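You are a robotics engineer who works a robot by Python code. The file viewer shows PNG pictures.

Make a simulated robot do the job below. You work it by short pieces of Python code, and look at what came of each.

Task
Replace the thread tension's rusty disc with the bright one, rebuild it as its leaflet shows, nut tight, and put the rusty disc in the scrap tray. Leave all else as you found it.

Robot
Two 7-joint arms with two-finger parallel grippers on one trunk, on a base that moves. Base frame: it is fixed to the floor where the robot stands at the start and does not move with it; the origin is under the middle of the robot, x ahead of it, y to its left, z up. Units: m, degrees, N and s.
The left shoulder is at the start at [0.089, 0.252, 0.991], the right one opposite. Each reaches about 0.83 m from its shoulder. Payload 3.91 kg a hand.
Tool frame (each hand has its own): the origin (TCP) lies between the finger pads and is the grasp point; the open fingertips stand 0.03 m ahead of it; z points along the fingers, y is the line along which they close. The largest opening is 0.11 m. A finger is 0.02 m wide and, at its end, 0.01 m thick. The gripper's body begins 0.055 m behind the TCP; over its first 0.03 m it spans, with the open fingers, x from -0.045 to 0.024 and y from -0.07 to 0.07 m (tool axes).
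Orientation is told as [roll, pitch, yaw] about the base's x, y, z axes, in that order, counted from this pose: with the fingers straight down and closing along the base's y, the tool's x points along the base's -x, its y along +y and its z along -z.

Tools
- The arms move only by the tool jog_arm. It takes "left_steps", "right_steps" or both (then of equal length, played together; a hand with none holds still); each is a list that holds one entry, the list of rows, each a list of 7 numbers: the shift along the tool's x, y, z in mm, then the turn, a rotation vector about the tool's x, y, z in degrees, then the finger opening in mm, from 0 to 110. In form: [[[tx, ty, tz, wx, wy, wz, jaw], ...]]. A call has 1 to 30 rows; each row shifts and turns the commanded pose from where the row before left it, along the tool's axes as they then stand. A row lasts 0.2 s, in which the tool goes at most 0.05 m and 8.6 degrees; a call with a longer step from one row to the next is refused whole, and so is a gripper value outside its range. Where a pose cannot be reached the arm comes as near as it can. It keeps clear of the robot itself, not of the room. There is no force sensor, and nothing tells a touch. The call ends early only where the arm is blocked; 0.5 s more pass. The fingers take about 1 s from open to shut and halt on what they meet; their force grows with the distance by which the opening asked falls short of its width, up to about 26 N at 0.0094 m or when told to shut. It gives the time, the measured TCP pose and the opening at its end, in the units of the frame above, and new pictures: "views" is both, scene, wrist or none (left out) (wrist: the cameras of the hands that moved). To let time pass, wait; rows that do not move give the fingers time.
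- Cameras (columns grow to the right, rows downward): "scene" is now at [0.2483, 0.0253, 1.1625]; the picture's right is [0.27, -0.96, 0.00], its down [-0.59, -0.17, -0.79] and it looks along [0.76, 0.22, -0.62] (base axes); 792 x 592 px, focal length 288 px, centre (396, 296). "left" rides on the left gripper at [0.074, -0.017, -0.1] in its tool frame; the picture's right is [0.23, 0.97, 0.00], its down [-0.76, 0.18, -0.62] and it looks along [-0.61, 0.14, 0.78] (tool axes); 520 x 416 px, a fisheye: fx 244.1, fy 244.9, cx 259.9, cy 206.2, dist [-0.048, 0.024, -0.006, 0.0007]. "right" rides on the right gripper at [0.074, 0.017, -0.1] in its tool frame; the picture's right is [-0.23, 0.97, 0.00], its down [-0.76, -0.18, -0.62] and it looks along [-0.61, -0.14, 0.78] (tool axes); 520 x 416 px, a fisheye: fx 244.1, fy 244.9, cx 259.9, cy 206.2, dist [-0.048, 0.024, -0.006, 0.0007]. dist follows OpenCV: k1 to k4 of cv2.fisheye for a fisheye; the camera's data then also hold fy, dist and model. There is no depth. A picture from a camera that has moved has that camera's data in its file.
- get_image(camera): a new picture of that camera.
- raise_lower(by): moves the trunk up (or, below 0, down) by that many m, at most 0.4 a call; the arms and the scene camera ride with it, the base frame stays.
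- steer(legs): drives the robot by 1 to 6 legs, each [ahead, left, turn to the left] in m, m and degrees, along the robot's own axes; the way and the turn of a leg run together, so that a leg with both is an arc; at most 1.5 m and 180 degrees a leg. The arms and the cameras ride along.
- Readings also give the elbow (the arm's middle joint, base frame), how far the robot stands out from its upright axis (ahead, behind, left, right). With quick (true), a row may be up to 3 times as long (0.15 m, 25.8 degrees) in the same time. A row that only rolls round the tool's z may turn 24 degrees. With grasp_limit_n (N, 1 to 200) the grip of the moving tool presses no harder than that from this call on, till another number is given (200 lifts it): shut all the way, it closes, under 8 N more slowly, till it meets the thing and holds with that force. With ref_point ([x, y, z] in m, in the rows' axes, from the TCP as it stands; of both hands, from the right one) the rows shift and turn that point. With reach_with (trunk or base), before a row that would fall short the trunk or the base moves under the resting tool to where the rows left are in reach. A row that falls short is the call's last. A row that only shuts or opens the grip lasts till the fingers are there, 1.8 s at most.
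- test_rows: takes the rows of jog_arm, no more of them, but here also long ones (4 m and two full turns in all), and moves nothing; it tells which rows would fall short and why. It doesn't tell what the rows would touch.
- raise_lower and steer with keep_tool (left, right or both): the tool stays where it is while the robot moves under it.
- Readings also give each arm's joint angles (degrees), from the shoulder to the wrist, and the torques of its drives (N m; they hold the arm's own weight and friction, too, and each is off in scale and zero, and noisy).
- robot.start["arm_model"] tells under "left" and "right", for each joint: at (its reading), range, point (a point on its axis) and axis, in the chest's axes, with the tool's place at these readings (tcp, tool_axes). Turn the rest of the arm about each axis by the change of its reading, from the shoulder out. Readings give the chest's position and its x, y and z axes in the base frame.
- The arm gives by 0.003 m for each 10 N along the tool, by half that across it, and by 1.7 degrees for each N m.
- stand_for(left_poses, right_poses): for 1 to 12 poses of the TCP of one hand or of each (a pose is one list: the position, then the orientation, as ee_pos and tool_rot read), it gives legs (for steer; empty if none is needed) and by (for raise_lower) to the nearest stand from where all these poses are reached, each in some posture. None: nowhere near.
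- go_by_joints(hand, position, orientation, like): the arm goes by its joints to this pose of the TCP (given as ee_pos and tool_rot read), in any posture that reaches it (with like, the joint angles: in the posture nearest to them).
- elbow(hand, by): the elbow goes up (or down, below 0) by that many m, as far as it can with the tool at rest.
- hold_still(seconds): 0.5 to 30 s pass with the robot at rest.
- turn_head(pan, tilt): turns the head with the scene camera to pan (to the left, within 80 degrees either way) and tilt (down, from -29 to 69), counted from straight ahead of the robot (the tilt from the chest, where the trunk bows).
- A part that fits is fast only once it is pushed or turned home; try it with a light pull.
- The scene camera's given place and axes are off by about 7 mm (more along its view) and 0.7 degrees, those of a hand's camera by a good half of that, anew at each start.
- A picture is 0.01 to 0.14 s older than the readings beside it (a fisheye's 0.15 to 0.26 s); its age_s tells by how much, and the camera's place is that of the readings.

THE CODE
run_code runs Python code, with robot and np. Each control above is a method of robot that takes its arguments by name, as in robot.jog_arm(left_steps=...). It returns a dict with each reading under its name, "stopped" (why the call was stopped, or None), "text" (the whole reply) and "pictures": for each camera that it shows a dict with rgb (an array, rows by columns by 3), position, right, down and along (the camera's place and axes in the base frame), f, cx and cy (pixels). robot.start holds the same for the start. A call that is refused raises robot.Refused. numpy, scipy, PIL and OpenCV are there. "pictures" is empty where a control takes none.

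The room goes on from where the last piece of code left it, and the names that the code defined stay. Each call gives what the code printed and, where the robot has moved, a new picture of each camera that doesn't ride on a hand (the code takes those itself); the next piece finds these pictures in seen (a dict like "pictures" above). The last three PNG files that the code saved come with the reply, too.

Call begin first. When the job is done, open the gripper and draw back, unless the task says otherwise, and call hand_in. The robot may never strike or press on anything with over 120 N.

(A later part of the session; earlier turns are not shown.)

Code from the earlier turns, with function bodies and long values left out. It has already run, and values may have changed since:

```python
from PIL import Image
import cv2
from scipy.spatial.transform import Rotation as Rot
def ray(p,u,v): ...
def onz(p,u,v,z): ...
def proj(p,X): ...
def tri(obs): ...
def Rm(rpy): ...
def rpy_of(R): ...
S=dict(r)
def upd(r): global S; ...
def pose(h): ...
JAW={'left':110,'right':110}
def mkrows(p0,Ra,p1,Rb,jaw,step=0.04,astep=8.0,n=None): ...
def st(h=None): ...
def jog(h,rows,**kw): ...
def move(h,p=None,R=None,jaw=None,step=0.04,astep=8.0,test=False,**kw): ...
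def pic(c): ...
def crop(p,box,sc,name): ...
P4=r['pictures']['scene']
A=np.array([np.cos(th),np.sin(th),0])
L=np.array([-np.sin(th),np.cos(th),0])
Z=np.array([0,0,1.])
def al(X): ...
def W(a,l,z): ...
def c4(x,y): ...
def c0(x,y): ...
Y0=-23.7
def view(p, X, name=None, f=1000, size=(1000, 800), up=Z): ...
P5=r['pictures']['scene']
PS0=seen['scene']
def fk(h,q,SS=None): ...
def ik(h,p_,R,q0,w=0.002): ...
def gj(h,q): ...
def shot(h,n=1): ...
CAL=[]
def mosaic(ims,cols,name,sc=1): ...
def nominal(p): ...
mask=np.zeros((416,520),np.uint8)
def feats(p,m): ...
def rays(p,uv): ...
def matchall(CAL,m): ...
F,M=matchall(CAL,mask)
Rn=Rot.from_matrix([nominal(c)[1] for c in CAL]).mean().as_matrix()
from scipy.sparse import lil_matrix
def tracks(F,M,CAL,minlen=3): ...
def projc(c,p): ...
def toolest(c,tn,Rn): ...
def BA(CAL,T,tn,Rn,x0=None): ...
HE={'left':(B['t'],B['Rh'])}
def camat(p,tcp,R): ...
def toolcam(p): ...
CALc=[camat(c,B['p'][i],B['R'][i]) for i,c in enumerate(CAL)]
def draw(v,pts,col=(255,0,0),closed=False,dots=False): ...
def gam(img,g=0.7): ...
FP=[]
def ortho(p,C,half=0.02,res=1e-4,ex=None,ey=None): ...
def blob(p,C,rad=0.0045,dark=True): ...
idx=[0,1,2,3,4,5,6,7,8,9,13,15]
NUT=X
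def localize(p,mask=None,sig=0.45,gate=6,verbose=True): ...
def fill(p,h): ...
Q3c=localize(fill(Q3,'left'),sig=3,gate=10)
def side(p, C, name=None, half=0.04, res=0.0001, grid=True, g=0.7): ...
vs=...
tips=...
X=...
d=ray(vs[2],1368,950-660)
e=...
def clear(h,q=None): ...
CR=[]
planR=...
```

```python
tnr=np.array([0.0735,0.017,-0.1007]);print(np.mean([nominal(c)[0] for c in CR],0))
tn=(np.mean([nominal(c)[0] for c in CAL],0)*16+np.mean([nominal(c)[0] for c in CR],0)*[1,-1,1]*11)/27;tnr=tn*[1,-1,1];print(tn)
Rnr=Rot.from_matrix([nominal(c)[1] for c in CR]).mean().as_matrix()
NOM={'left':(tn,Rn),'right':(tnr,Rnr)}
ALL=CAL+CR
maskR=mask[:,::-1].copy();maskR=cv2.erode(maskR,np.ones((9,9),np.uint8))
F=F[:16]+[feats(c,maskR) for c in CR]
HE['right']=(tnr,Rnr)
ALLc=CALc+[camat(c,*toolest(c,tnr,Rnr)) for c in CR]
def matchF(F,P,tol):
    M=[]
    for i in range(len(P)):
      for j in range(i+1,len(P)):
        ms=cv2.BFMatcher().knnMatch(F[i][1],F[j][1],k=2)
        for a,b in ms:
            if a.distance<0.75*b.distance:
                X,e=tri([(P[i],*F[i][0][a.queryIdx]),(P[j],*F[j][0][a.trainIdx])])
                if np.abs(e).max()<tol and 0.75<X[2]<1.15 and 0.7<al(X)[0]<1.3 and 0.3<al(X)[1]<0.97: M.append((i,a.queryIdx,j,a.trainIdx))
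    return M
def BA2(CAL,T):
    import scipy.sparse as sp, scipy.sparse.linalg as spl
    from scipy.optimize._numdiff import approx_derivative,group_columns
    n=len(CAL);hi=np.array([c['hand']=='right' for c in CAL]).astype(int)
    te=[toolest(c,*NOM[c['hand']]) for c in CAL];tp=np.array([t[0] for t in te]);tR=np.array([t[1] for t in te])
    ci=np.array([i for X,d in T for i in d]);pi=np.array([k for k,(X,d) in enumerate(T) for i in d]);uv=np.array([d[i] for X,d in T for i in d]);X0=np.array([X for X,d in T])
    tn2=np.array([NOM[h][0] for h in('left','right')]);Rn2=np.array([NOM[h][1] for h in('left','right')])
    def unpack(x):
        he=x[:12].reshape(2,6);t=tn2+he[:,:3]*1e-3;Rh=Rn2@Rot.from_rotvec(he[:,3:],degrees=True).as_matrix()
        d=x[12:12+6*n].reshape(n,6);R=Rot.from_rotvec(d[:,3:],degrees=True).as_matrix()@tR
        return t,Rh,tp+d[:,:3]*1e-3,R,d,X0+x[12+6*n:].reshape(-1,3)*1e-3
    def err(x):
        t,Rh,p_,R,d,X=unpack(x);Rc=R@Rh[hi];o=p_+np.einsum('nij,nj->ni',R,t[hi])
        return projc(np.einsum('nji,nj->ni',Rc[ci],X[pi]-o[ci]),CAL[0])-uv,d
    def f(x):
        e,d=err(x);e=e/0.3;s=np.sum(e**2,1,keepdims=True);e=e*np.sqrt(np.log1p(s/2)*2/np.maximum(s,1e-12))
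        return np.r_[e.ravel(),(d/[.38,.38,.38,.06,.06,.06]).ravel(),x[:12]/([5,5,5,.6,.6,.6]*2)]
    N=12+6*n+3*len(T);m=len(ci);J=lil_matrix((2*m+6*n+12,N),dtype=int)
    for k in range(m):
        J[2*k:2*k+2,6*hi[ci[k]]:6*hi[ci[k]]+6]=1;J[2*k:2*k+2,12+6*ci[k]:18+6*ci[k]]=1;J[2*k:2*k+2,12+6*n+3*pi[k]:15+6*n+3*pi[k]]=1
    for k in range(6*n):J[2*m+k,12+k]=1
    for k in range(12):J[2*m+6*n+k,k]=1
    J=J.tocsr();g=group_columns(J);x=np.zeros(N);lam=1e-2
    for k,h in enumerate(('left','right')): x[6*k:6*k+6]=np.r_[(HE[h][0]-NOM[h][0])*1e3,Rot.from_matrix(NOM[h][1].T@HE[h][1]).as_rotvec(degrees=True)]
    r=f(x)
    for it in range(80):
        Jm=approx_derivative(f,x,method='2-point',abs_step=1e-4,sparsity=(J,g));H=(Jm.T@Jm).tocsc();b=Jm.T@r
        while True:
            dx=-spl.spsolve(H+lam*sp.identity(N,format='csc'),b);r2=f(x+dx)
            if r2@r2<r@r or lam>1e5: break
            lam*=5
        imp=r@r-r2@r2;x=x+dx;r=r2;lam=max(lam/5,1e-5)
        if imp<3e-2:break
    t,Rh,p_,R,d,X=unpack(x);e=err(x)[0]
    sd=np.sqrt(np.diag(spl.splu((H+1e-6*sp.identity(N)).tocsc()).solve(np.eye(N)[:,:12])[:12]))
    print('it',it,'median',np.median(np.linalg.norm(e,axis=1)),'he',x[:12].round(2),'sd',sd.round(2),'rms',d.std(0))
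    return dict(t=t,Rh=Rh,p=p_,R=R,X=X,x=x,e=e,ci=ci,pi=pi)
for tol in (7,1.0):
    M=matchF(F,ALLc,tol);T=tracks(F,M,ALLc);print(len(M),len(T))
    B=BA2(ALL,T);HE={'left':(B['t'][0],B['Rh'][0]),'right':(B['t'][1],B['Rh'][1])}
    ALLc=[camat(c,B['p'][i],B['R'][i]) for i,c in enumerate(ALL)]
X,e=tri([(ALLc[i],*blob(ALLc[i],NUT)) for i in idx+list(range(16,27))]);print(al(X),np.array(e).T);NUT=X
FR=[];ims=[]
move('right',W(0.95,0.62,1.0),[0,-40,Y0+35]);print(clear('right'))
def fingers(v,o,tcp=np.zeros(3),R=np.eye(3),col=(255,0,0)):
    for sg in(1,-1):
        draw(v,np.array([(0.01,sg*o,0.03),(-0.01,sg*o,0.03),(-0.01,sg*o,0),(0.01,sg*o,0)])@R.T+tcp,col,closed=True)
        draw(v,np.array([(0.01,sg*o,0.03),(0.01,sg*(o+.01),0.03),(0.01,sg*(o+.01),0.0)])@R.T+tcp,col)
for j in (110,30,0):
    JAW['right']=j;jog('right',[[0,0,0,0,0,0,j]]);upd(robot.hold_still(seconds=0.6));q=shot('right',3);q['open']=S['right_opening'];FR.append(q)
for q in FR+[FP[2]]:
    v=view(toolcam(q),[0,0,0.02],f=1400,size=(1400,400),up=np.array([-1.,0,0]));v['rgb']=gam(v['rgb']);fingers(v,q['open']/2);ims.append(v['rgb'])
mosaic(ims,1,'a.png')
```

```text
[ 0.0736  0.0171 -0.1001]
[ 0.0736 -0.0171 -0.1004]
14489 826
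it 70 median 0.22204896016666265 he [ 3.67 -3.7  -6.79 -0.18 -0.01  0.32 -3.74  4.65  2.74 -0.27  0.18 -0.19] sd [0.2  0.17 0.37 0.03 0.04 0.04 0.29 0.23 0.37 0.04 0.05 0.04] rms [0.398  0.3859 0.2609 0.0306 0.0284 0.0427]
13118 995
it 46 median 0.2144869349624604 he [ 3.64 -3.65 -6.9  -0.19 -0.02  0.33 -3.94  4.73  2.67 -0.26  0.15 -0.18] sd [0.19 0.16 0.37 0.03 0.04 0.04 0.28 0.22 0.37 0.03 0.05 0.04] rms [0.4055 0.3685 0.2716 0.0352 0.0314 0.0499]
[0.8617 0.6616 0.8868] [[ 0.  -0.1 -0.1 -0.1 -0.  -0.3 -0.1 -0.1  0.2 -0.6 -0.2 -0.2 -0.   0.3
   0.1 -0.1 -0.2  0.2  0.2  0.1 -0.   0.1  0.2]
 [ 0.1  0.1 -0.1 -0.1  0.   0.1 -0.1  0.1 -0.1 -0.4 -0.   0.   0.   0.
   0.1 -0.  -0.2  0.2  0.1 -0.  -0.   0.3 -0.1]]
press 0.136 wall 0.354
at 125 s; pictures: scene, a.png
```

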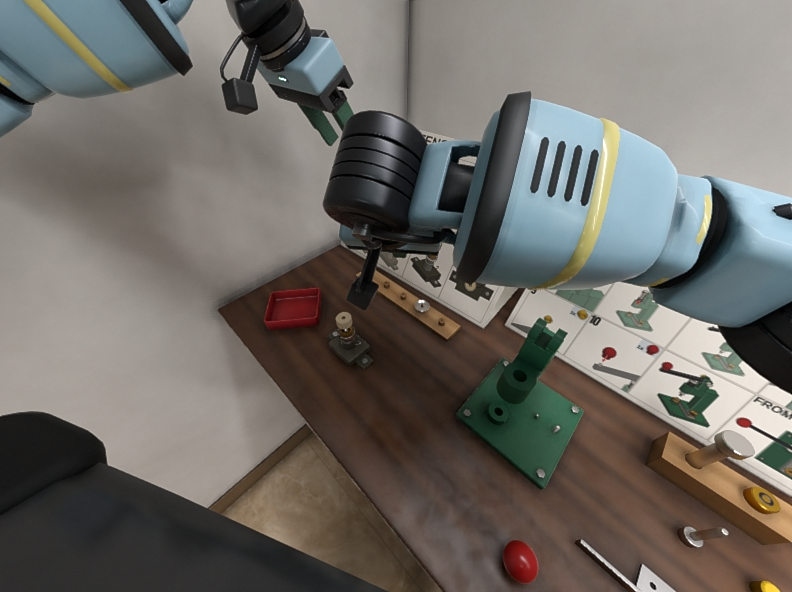

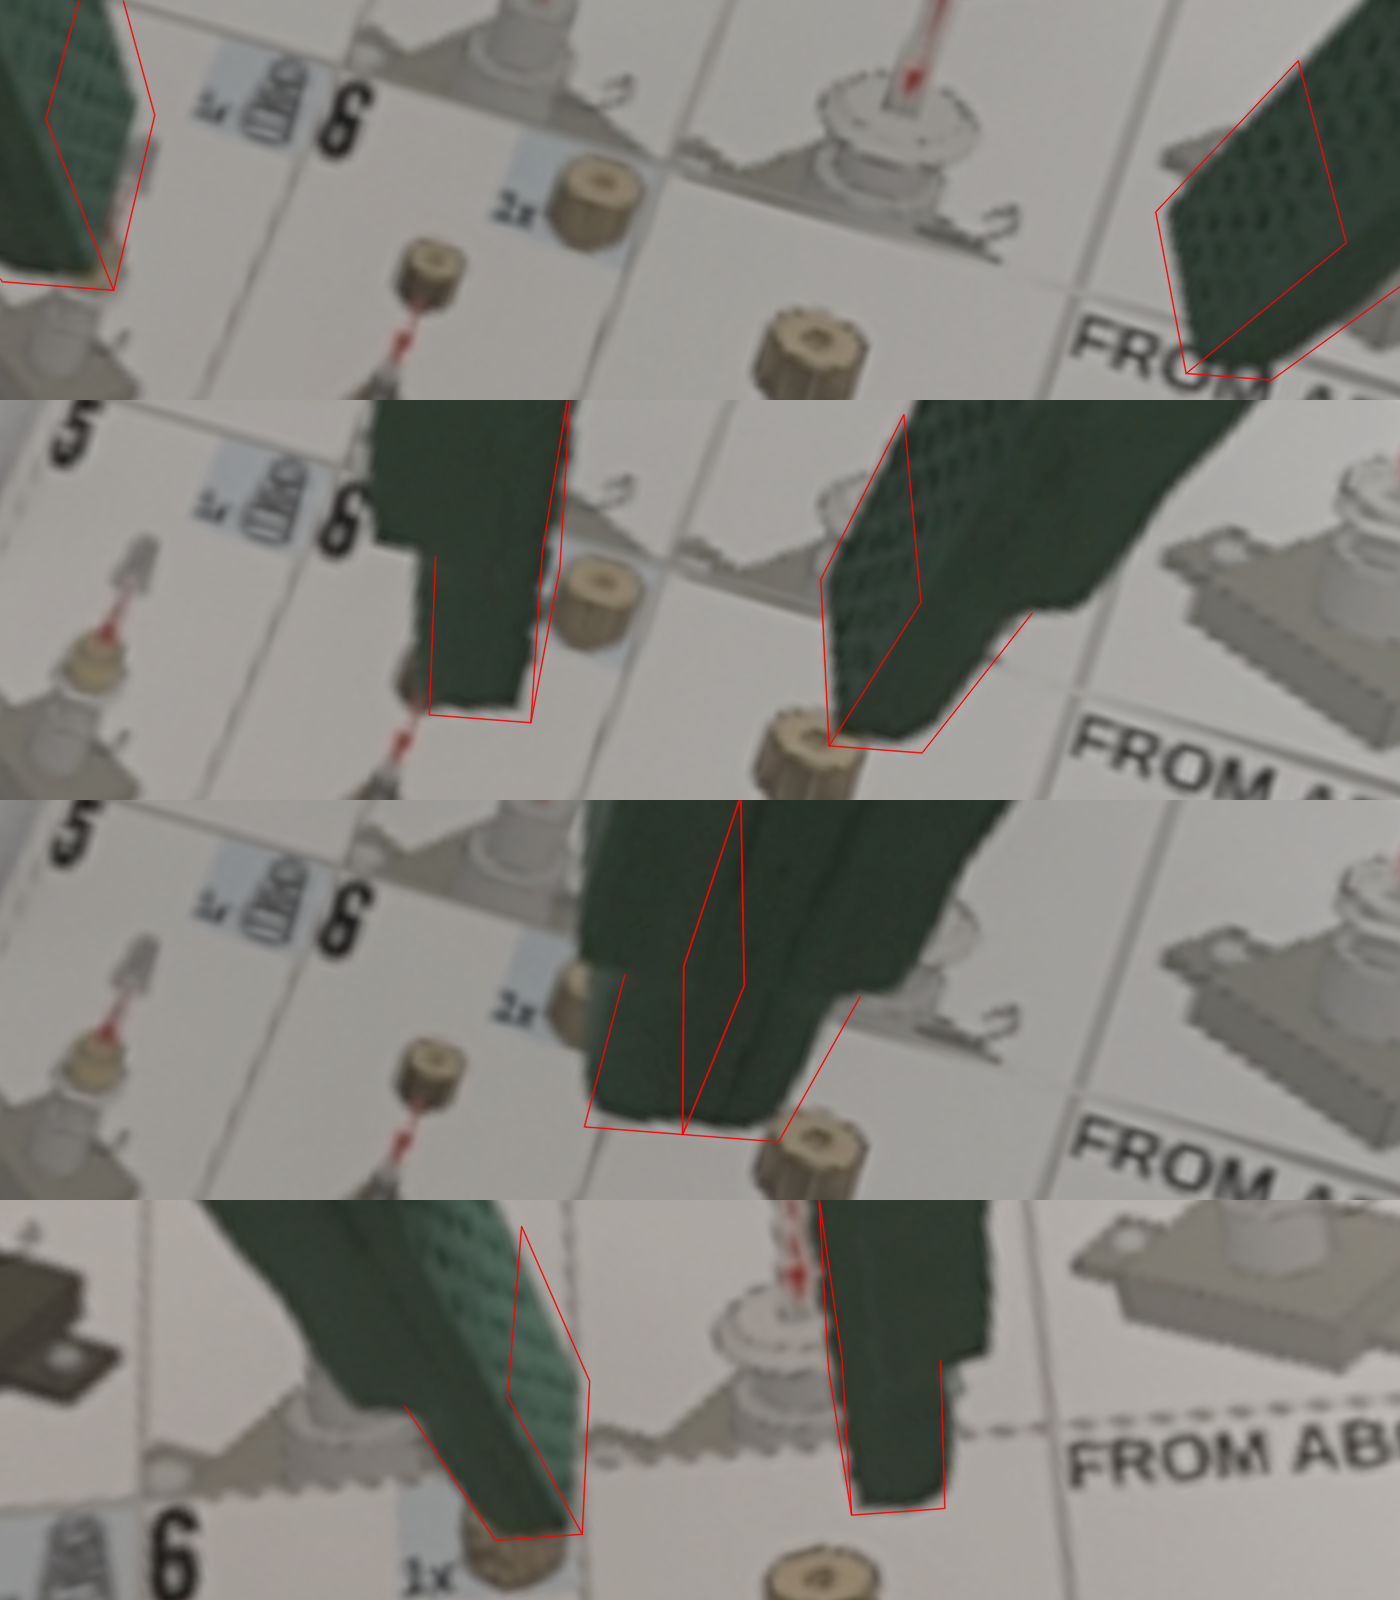

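```python
MAPX=[];MAPD=[]
for k,(X_,d) in enumerate(T):
    e=np.linalg.norm(B['e'][B['pi']==k],axis=1);Xk=B['X'][k];xa=al(Xk)
    if (e<0.7).sum()<3: continue
    if np.hypot(xa[0]-.8616,xa[1]-.6616)<0.02 and xa[2]>0.835: continue
    if np.hypot(xa[0]-1.016,xa[1]-.62)<0.02: continue
    for (i,uv),ee in zip(d.items(),e):
        if ee<0.7:
            for j in np.where(np.abs(F[i][0]-uv).max(1)<1e-6)[0]: MAPX.append(Xk);MAPD.append(F[i][1][j])
MAPX=np.array(MAPX);MAPD=np.array(MAPD);print(len(MAPX))
POST=NUT*[1,1,0]
def PZ(z): return POST+z*Z
def obspose(yaw,dist,zc=0.872,pitch=-72,C=None):
    R=Rm([0,pitch,Y0+yaw]);d=A*np.cos(np.radians(yaw))+L*np.sin(np.radians(yaw))
    return (POST if C is None else C*[1,1,0])-d*dist+zc*Z-R@HE['right'][0],R
po,Ro=obspose(62,0.215);print(al(po))
q,e=ik('right',po,Ro,S['right_joint angles']);print(q,e,clear('right',q))
move('right',W(0.86,0.60,1.0),[0,-55,Y0+55],jaw=110);st('right');print(clear('right'))
move('right',po+0.03*Z,Ro,test=True);
```

```text
5582
[0.8338 0.5626 0.908 ]
[ 157.5818  -22.     -132.7748  124.8342 -163.       74.803   -27.3839] 2.257185763123685 press 0.135 wall 0.412
right [1.0285, 0.2042, 1.0005] [0.3, -54.8, 31.0] open 0.1101 q [127.1, 0.3, -89.2, 112.8, -139.1, 83.4, -92.7] elb [0.9976, -0.1685, 1.1132]
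press 0.127 wall 0.375
every row is in reach
at 126 s; pictures: scene
```

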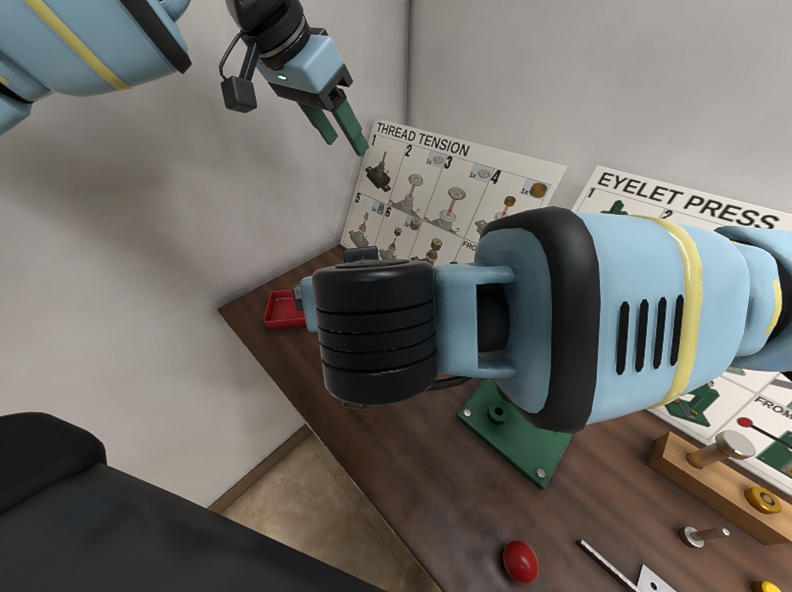

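```python
move('right',po+0.04*Z,Ro);st('right');print(clear('right'))
move('right',po,Ro,test=True)
move('right',po,Ro);st('right');print(clear('right'),S['chest position'])
def look(h,n=2,wait=True,**kw):
    if wait: upd(robot.hold_still(seconds=0.5))
    q=shot(h,n);q['open']=S[h+'_opening'];return localize(q,**kw)
move('left',PZ(0.99),[0,0,Y0+20],jaw=45);st('left');print(clear('left'))
move('left',PZ(0.94),[0,0,Y0+20]);st('left')
ql=look('left');qr=look('right',wait=False)
Image.fromarray(np.hstack([ql['rgb'],qr['rgb']])).save('b.png')
side(qr,PZ(0.875),'a.png',half=0.05,res=1e-4);
```

```text
right [0.991, 0.1806, 0.9481] [-0.1, -72.4, 38.6] open 0.1101 q [151.0, -9.9, -124.1, 126.9, -163.9, 75.8, -43.8] elb [0.9507, -0.1162, 1.2316]
press 0.133 wall 0.411
right hand would fall short: row 1, 2 (row 1: the arm would meet the robot's body; short by 0.02 m and 0.0 degrees; another posture of the arm reaches the last pose; with reach_with the robot looks for a place from which the rows are in reach)
right [0.9906, 0.181, 0.9468] [-0.1, -72.1, 38.6] open 0.1101 q [150.7, -9.8, -124.2, 126.8, -163.9, 75.8, -43.9] elb [0.9507, -0.1162, 1.2316]
press 0.133 wall 0.411 [0.6397, 0.0446, 1.0953]
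left [1.0555, 0.2603, 0.9924] [0.2, 0.1, -3.5] open 0.0451 q [139.1, 44.8, -95.6, 109.1, 104.4, -92.9, 58.6] elb [0.886, 0.5151, 1.1608]
press 0.238 wall 0.146
left [1.0538, 0.26, 0.9393] [-0.2, 0.0, -3.7] open 0.0451 q [131.9, 45.6, -97.7, 111.4, 97.9, -87.5, 59.6] elb [0.8888, 0.522, 1.1391]
STOPPED stopped (right hand): the arm was blocked; the commanded pose is now the measured one
loc n 47 / 60 corr [-0.21 -0.38 -0.42 -0.01  0.03  0.03] sd [0.16 0.14 0.18] tcp [0.861  0.6613 0.9391] [-0.15 -0.05 -3.68]
loc n 164 / 204 corr [ 0.32  0.32  0.64 -0.04 -0.09 -0.01] sd [0.2  0.23 0.26] tcp [0.8358 0.5634 0.9483] [ -0.41 -72.39  38.76]
at 132 s; pictures: scene, b.png, a.png
```

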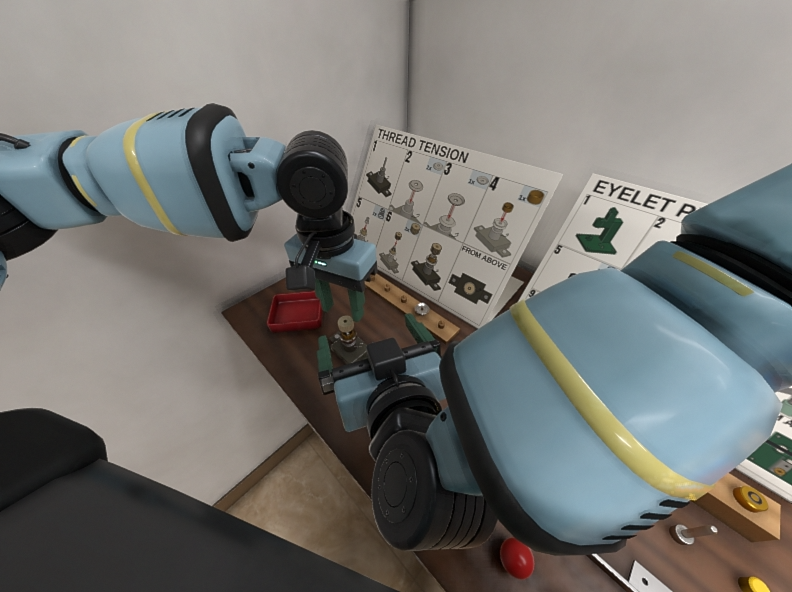

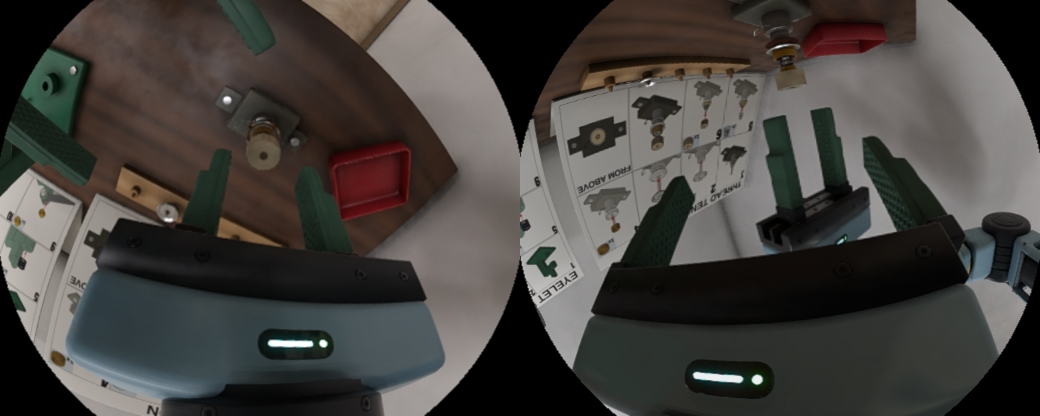

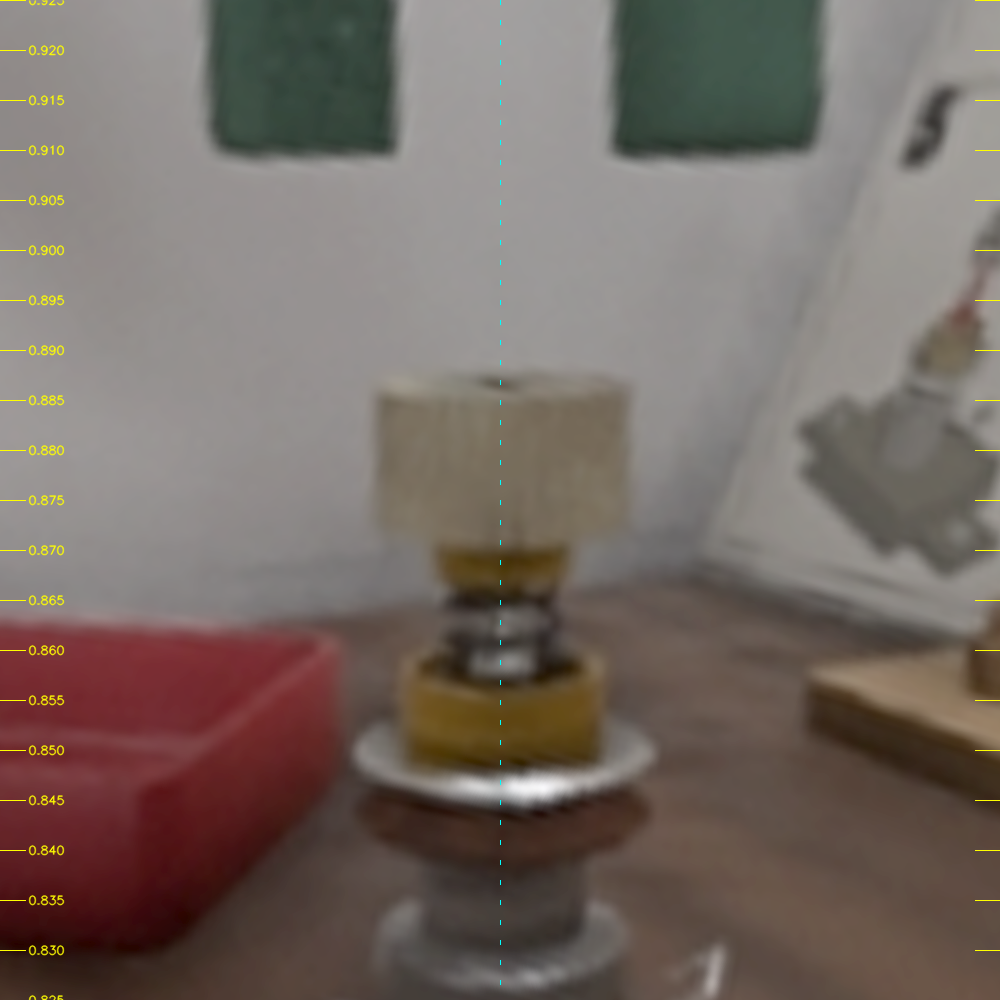

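```python
for ya,di,zc,pi_ in [(72,0.235,0.90,-68),(75,0.23,0.89,-65),(70,0.225,0.90,-65),(80,0.23,0.885,-65)]:
    po,Ro=obspose(ya,di,zc,pi_);q,e=ik('right',po,Ro,S['right_joint angles']);print(ya,di,zc,al(po),q.round(0),clear('right',q));move('right',po,Ro,test=True)
```

```text
72 0.235 0.9 [0.8459 0.5424 0.9279] [ 113.   16.  -99.  129. -163.   67.  -97.] press 0.093 wall 0.431
right hand would fall short: row 1, 2 (row 1: joint 5 at its end (1 is at the shoulder); short by 0.015 m and 5.0 degrees; another posture of the arm reaches the last pose; with reach_with the robot looks for a place from which the rows are in reach)
75 0.23 0.89 [0.8538 0.5478 0.9118] [  86.   18.  -78.  126. -163.   66. -128.] press 0.083 wall 0.427
right hand would fall short: row 1, 2 (row 1: joint 5 at its end (1 is at the shoulder); short by 0.021 m and 7.0 degrees; another posture of the arm reaches the last pose; with reach_with the robot looks for a place from which the rows are in reach)
70 0.225 0.9 [0.8456 0.5536 0.9218] [ 132.    6. -115.  126. -163.   66.  -73.] press 0.100 wall 0.420
right hand would fall short: row 1, 2 (row 1: joint 5 at its end (1 is at the shoulder); short by 0.014 m and 5.0 degrees; another posture of the arm reaches the last pose; with reach_with the robot looks for a place from which the rows are in reach)
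80 0.23 0.885 [0.8637 0.5476 0.9068] [  78.   19.  -71.  125. -163.   61. -139.] press 0.071 wall 0.427
right hand would fall short: row 1, 2, 3 (row 1: joint 5 at its end (1 is at the shoulder); short by 0.017 m and 6.0 degrees; another posture of the arm reaches the last pose; with reach_with the robot looks for a place from which the rows are in reach)
at 132 s; pictures: scene
```

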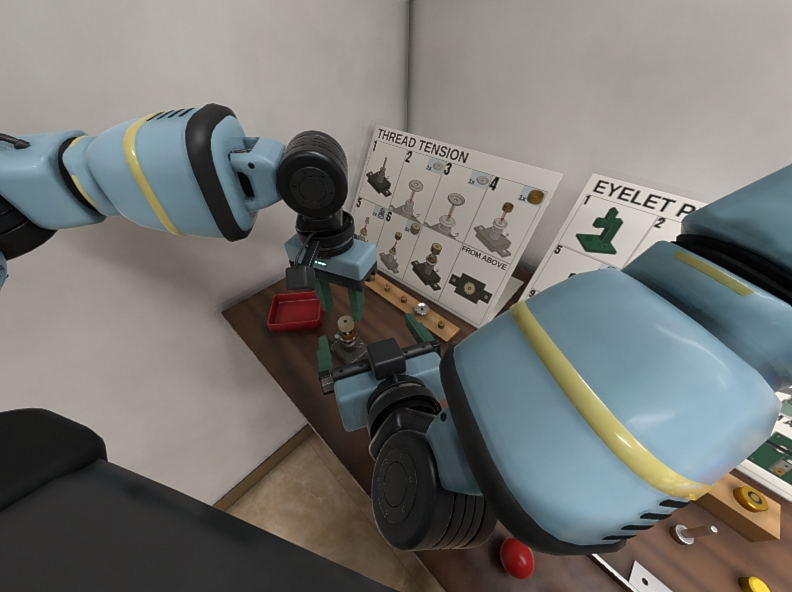

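```python
for ya,di,zc,pi_ in [(62,0.235,0.905,-55),(66,0.235,0.91,-52),(58,0.235,0.905,-55)]:
    po,Ro=obspose(ya,di,zc,pi_);q,e=ik('right',po,Ro,S['right_joint angles']);print(ya,di,zc,al(po),q.round(0),clear('right',q));move('right',po,Ro,test=True)
```

```text
62 0.235 0.905 [0.827  0.5499 0.906 ] [ 152.  -11. -125.  125. -150.   61.  -47.] press 0.134 wall 0.425
every row is in reach
66 0.235 0.91 [0.8348 0.5476 0.9047] [ 154.   -9. -127.  125. -151.   53.  -49.] press 0.121 wall 0.427
every row is in reach
58 0.235 0.905 [0.8193 0.5525 0.906 ] [ 151.  -13. -123.  124. -145.   66.  -47.] press 0.146 wall 0.422
every row is in reach
at 132 s; pictures: scene
```

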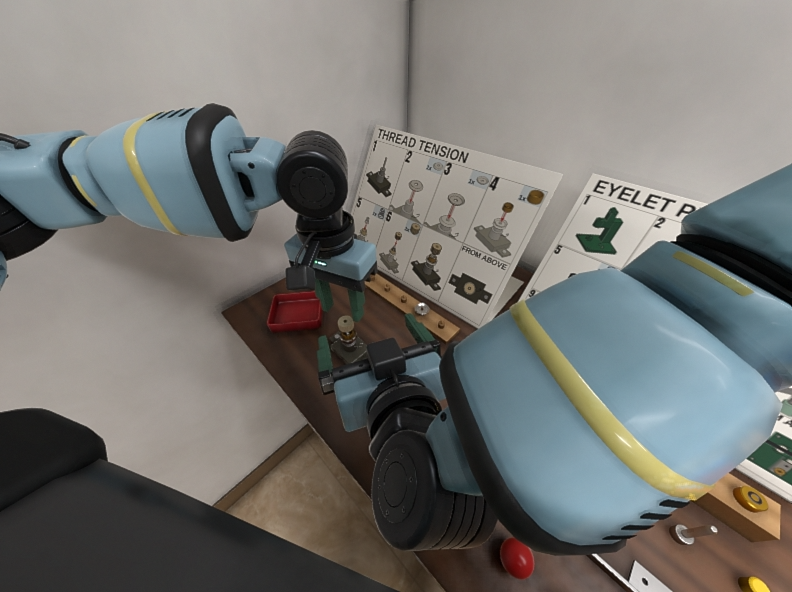

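```python
OBS=obspose(62,0.228,0.90,-55)
move('right',*OBS);st('right');print(clear('right'))
EST={}
def see(h,**kw):
    q=look(h,**kw);EST[h]=(q['tcp'].copy(),q['R'].copy());return q
def go(h,p=None,R=None,jaw=None,step=0.04,astep=8.0,n=None,**kw):
    p0,Ra=EST[h]
    p=p0 if p is None else np.array(p,float)
    R=Ra if R is None else (Rm(R) if np.ndim(R)==1 else R)
    if jaw is not None: JAW[h]=jaw
    r=jog(h,mkrows(p0,Ra,p,R,JAW[h],step,astep,n),**kw)
    EST[h]=(p,R)
    pm,Rmm=pose(h);d=np.linalg.norm(pm-p);da=np.degrees(Rot.from_matrix(Rmm.T@R).magnitude())
    if r['stopped'] or d>0.003 or da>1.0:
        print('!! off by',al(pm-p)*1000,round(da,1));EST[h]=(pm,Rmm)
    return r
ql=see('left')
for dz,ya in [(0.94,20),(0.93,20),(0.93,65),(0.93,110),(0.93,20),(0.93,-70),(0.93,-160)]:
    go('left',PZ(dz),[0,0,Y0+ya]);ql=look('left');print('   err',(al(ql['tcp']-PZ(dz))*1000).round(2),(rpy_of(ql['R'])-[0,0,Y0+ya]).round(2),S['left_joint angles'][6],S['chest position'])
qr=see('right');Image.fromarray(np.hstack([ql['rgb'],qr['rgb']])).save('b.png')
```

```text
right [0.9844, 0.1761, 0.9022] [0.1, -55.2, 38.1] open 0.1101 q [147.2, -7.4, -121.6, 123.7, -149.5, 63.8, -54.8] elb [0.9605, -0.128, 1.2132]
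press 0.132 wall 0.420
loc n 44 / 57 corr [-0.45 -0.32  0.02 -0.    0.06  0.07] sd [0.16 0.16 0.2 ] tcp [0.8607 0.6614 0.9398] [-0.14 -0.01 -3.64]
loc n 51 / 72 corr [ 0.15 -0.25 -0.73  0.    0.04  0.03] sd [0.17 0.16 0.19] tcp [0.8615 0.662  0.9399] [-0.14 -0.02 -3.68]
   err [-0.24  0.44 -0.1 ] [-0.14 -0.02  0.02] 59.5 [0.6376, 0.0434, 1.0953]
loc n 47 / 66 corr [ 0.8  -0.09 -0.53  0.05  0.02  0.09] sd [0.16 0.16 0.17] tcp [0.8616 0.6619 0.9302] [-0.15 -0.05 -3.64]
   err [-0.16  0.26  0.21] [-0.15 -0.05  0.06] 59.7 [0.6376, 0.0434, 1.0953]
loc n 61 / 81 corr [-0.37  0.39  0.33  0.02  0.01 -0.08] sd [0.17 0.17 0.22] tcp [0.8613 0.662  0.9307] [-0.07  0.12 41.22]
   err [-0.46  0.36  0.67] [-0.07  0.12 -0.08] 104.6 [0.6383, 0.0442, 1.1003]
loc n 68 / 89 corr [ 0.9  -0.26 -0.02 -0.1   0.01  0.03] sd [0.18 0.2  0.25] tcp [0.861  0.6618 0.9299] [ 0.06  0.13 86.25]
   err [-0.77  0.17 -0.14] [ 0.06  0.13 -0.05] 149.5 [0.6377, 0.043, 1.1037]
loc n 47 / 65 corr [ 0.78 -0.8   0.09 -0.01  0.   -0.03] sd [0.15 0.14 0.17] tcp [0.8616 0.6616 0.9302] [-0.05 -0.02 -3.68]
   err [-0.16  0.    0.16] [-0.05 -0.02  0.02] 59.7 [0.6376, 0.0442, 1.1025]
loc n 100 / 133 corr [ 0.29  0.21 -0.39 -0.01 -0.01 -0.02] sd [0.18 0.19 0.24] tcp [0.8613 0.6617 0.9298] [ -0.01  -0.07 -93.76]
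   err [-0.4   0.14 -0.19] [-0.01 -0.07 -0.06] -29.9 [0.6377, 0.0442, 1.1023]
loc n 12 / 28 corr [-0.04  0.18 -0.22  0.04  0.02 -0.06] sd [0.2  0.21 0.24] tcp [0.8615 0.6613 0.9295] [ -0.17  -0.08 176.22]
   err [-0.23 -0.28 -0.49] [ -0.17  -0.08 359.92] -119.8 [0.6374, 0.043, 1.1026]
loc n 115 / 145 corr [ 0.38 -0.32  0.4  -0.09 -0.04 -0.05] sd [0.21 0.24 0.26] tcp [0.8311 0.5566 0.9023] [  0.06 -55.18  38.18]
at 150 s; pictures: scene, b.png
```

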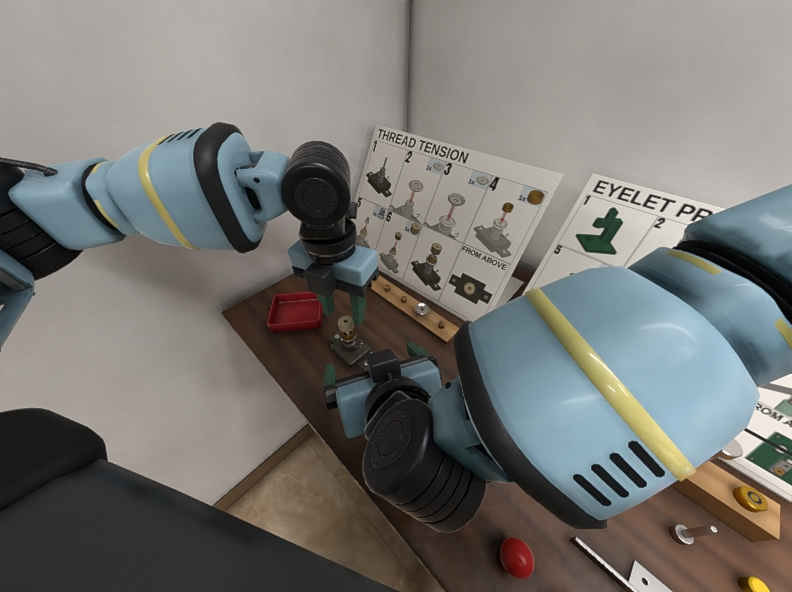

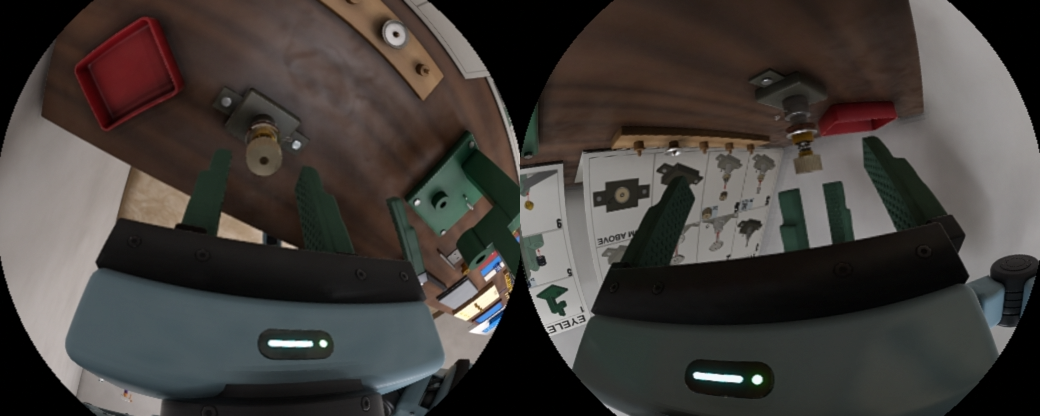

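```python
YAW=-160
def roll(h,deg,dz=0.0,per=15,**kw):
    # turn about the vertical tool axis: deg>0 anticlockwise seen from above; dz up
    global YAW
    n=max(1,int(np.ceil(abs(deg)/per)));per_=deg/n
    if abs(dz)>0 and abs(per_)>8.5: n=int(np.ceil(abs(deg)/8.4));per_=deg/n
    r=jog(h,[[0,0,-dz*1000/n,0,0,-per_,JAW[h]]]*n,**kw)
    p0,Ra=EST[h];EST[h]=(p0-Ra[:,2]*dz,Ra@Rot.from_rotvec([0,0,-deg],degrees=True).as_matrix());YAW+=deg
    pm,Rmm=pose(h);print('roll: off',(al(pm-EST[h][0])*1000).round(1),np.degrees(Rot.from_matrix(Rmm@EST[h][1].T).as_rotvec()).round(1),'tq7',S[h+'_joint torques'][6],'q7',S[h+'_joint angles'][6],'open',S[h+'_opening'])
    return r
def grip(h,j,**kw):
    JAW[h]=j;r=jog(h,[[0,0,0,0,0,0,j]],**kw);print('opening',S[h+'_opening']);return r
def obs(C=None,half=0.035,res=1e-4,n=2):
    q=look('right',n=n,verbose=False);return side(q,PZ(0.872) if C is None else C,half=half,res=res)
go('left',PZ(0.93)+0.0003*A,[0,0,Y0+YAW])
go('left',PZ(0.902)+0.0003*A,step=0.015);o1=obs()
grip('left',0,grasp_limit_n=200);o2=obs();st('left')
roll('left',90,per=8);o3=obs()
mosaic([o1,o2,o3],3,'a.png',0.8)
q=look('left');Image.fromarray(q['rgb']).save('left.png')
```

```text
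opening 0.0239
left [1.0547, 0.2588, 0.9014] [-0.2, 0.0, 176.5] open 0.0239 q [123.4, 45.8, -91.5, 111.8, 91.6, -89.8, -119.5] elb [0.8919, 0.5214, 1.094]
roll: off [-0.3 -0.6 -0.4] [0.  0.1 0.1] tq7 0.02 q7 -29.7 open 0.0239
loc n 73 / 100 corr [ 0.11  0.09  0.08 -0.02 -0.01 -0.01] sd [0.21 0.21 0.26] tcp [0.862  0.6615 0.9016] [ -0.13  -0.07 -93.77]
at 156 s; pictures: scene, a.png, left.png
```

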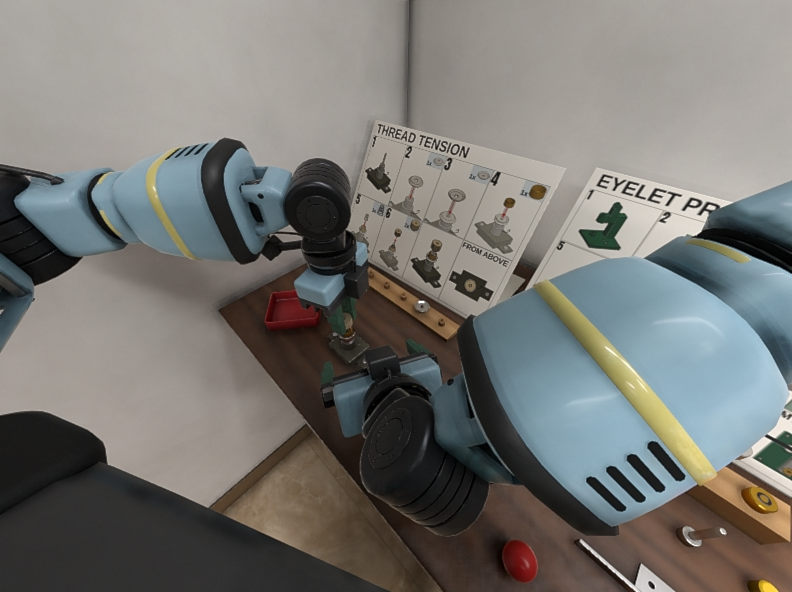

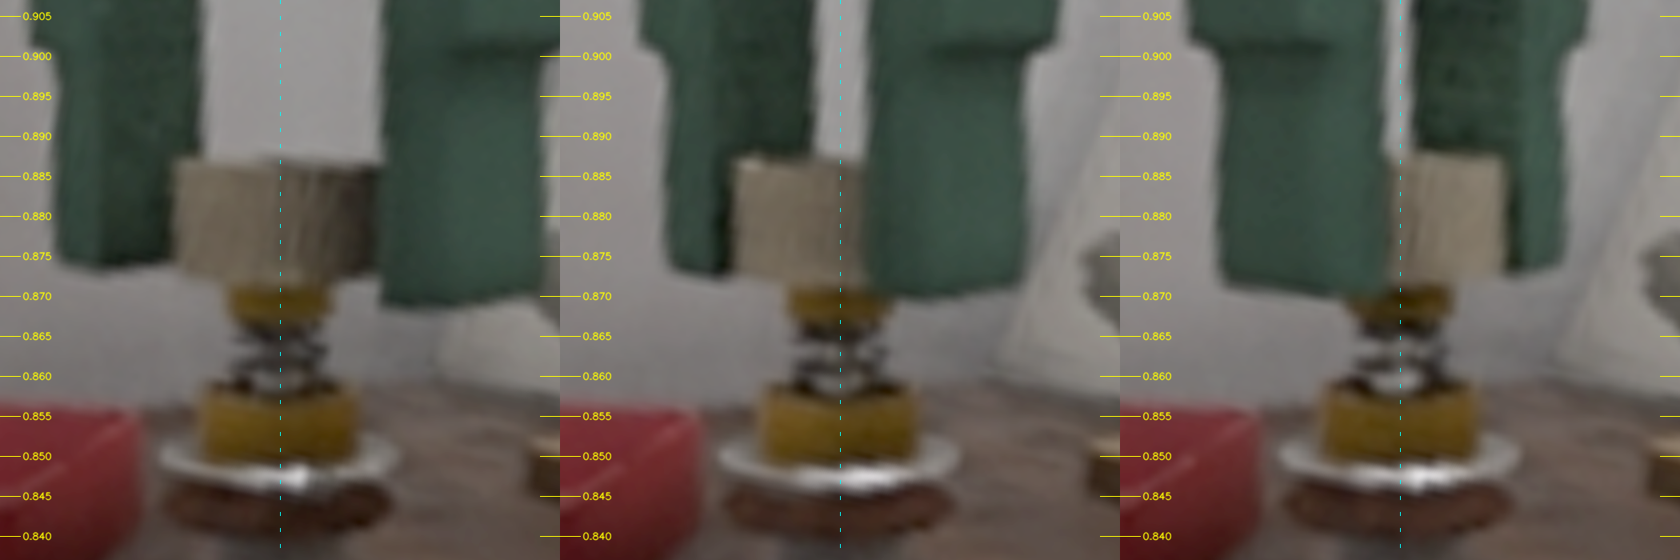

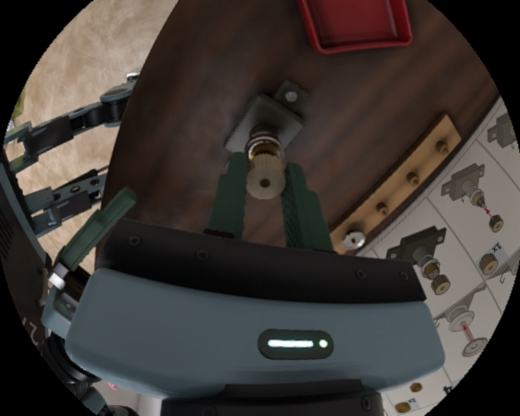

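```python
def nutz(q,z0):
    # height of the nut's top hole on the post's axis from one left picture
    z=z0
    for it in range(3):
        uv=blob(q,PZ(z));d=ray(q,*uv);o=q['position']
        t=((POST-o)[:2]@d[:2])/(d[:2]@d[:2]);X=o+t*d;z=X[2]
    return round(z,5),(al(X-PZ(z))[:2]*1000).round(2)
print(nutz(q,0.887))
roll('left',180,dz=0.0005);o1=obs()
print(nutz(look('left'),0.888))
grip('left',36);
zs=[nutz(look('left'),0.888)];o2=obs()
roll('left',-180,per=20);zs.append(nutz(look('left'),0.888));print(zs)
mosaic([o1,o2,obs()],3,'a.png',0.8)
```

```text
(np.float64(0.8871), array([0.26, 0.18]))
roll: off [ 0.  -0.9  1. ] [0.  0.3 0.1] tq7 -0.04 q7 150.4 open 0.0239
loc n 60 / 79 corr [ 0.51  0.15 -0.15 -0.06  0.07 -0.05] sd [0.15 0.15 0.23] tcp [0.862  0.6617 0.9028] [ 0.29 -0.17 86.24]
(np.float64(0.88804), array([-0.09, -0.06]))
opening 0.0356
loc n 58 / 75 corr [ 0.58  0.2  -0.14 -0.05  0.08 -0.07] sd [0.16 0.15 0.23] tcp [0.8619 0.6618 0.9028] [ 0.23 -0.12 86.22]
roll: off [ 0.3 -0.4  1.1] [ 0.1 -0.  -0.3] tq7 -0.05 q7 -30.3 open 0.0356
loc n 74 / 102 corr [-0.16  0.05 -0.7  -0.06  0.09  0.02] sd [0.17 0.2  0.25] tcp [0.862  0.6617 0.9023] [ -0.15  -0.08 -93.92]
[(np.float64(0.88809), array([-0.04, -0.03])), (np.float64(0.88762), array([0.1 , 0.07]))]
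at 167 s; pictures: scene, a.png
```

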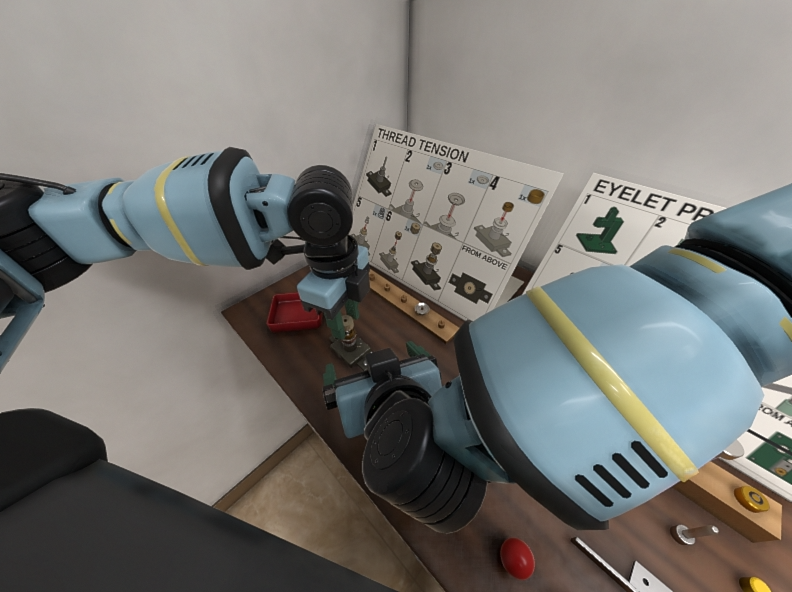

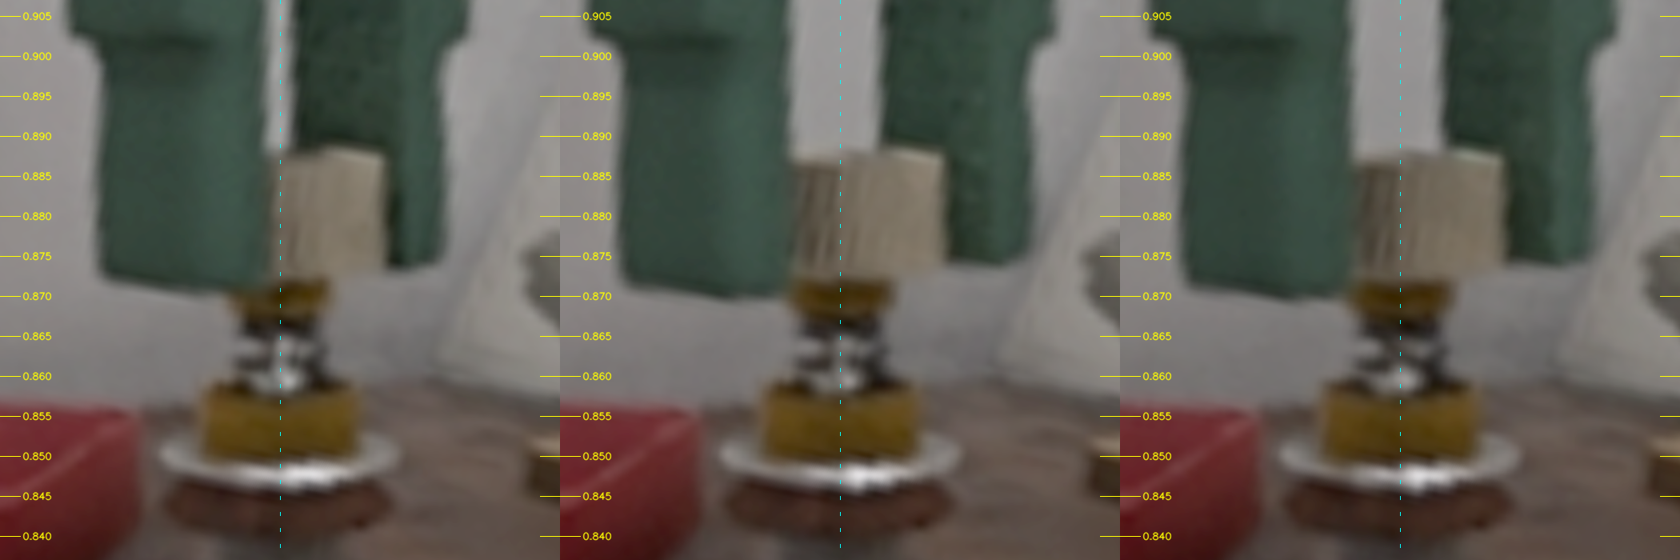

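```python
TURN=270;NZ=0.8879
def stroke():
    global TURN,NZ
    roll('left',-160-YAW,per=20)
    go('left',PZ(NZ+0.015),[0,0,Y0+YAW])
    grip('left',0)
    roll('left',270,dz=0.0012);TURN+=270
    q=look('left',verbose=False);z1=nutz(q,NZ+0.001)[0];t1=q['tcp'][2]
    p0=EST['left'][0];go('left',p0+0.0015*Z)
    q=look('left',verbose=False);z2=nutz(q,z1)[0];o=obs()
    print('TURN',TURN,'nut z',z1,z2,'tcp',round(t1,4),round(q['tcp'][2],4))
    free=z2-z1>0.0009
    if not free:
        go('left',p0);grip('left',36);NZ=z1
    return free,o
ims=[]
for k in range(3):
    free,o=stroke();ims.append(o)
    if free: break
mosaic(ims,3,'a.png',0.8)
```

```text
roll: off [-0.3 -0.3 -1.2] [ 0.1  0.2 -0.2] tq7 0.02 q7 -120.0 open 0.0356
opening 0.0245
roll: off [ 1.  -0.7 -0.4] [ 0.1 -0.1  0.2] tq7 0.02 q7 150.5 open 0.0245
TURN 540 nut z 0.88849 0.88842 tcp 0.9037 0.9036
opening 0.0353
roll: off [ 0.9  0.2 -0.9] [-0.2  0.  -0.4] tq7 -0.08 q7 -120.4 open 0.0353
opening 0.0238
roll: off [-0.9 -0.7 -1.9] [ 0.1 -0.1 -0.1] tq7 0.01 q7 150.1 open 0.0238
!! off by [-0.888  -0.6552 -3.39  ] 0.2
TURN 810 nut z 0.88943 0.88958 tcp 0.9027 0.903
opening 0.0356
roll: off [1.7 0.2 2.4] [-0.2  0.1 -0.4] tq7 -0.02 q7 -120.6 open 0.0356
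!! off by [1.7451 0.0638 2.77  ] 0.3
opening 0.0244
roll: off [-1.7 -1.7 -2.3] [-0.3 -0.1  0.2] tq7 0.0 q7 149.8 open 0.0244
!! off by [-1.7462 -1.7493 -3.8   ] 0.4
TURN 1080 nut z 0.88971 0.8894 tcp 0.9058 0.9058
!! off by [-1.6547 -1.7091 -2.2   ] 0.2
opening 0.0356
at 209 s; pictures: scene, a.png
```

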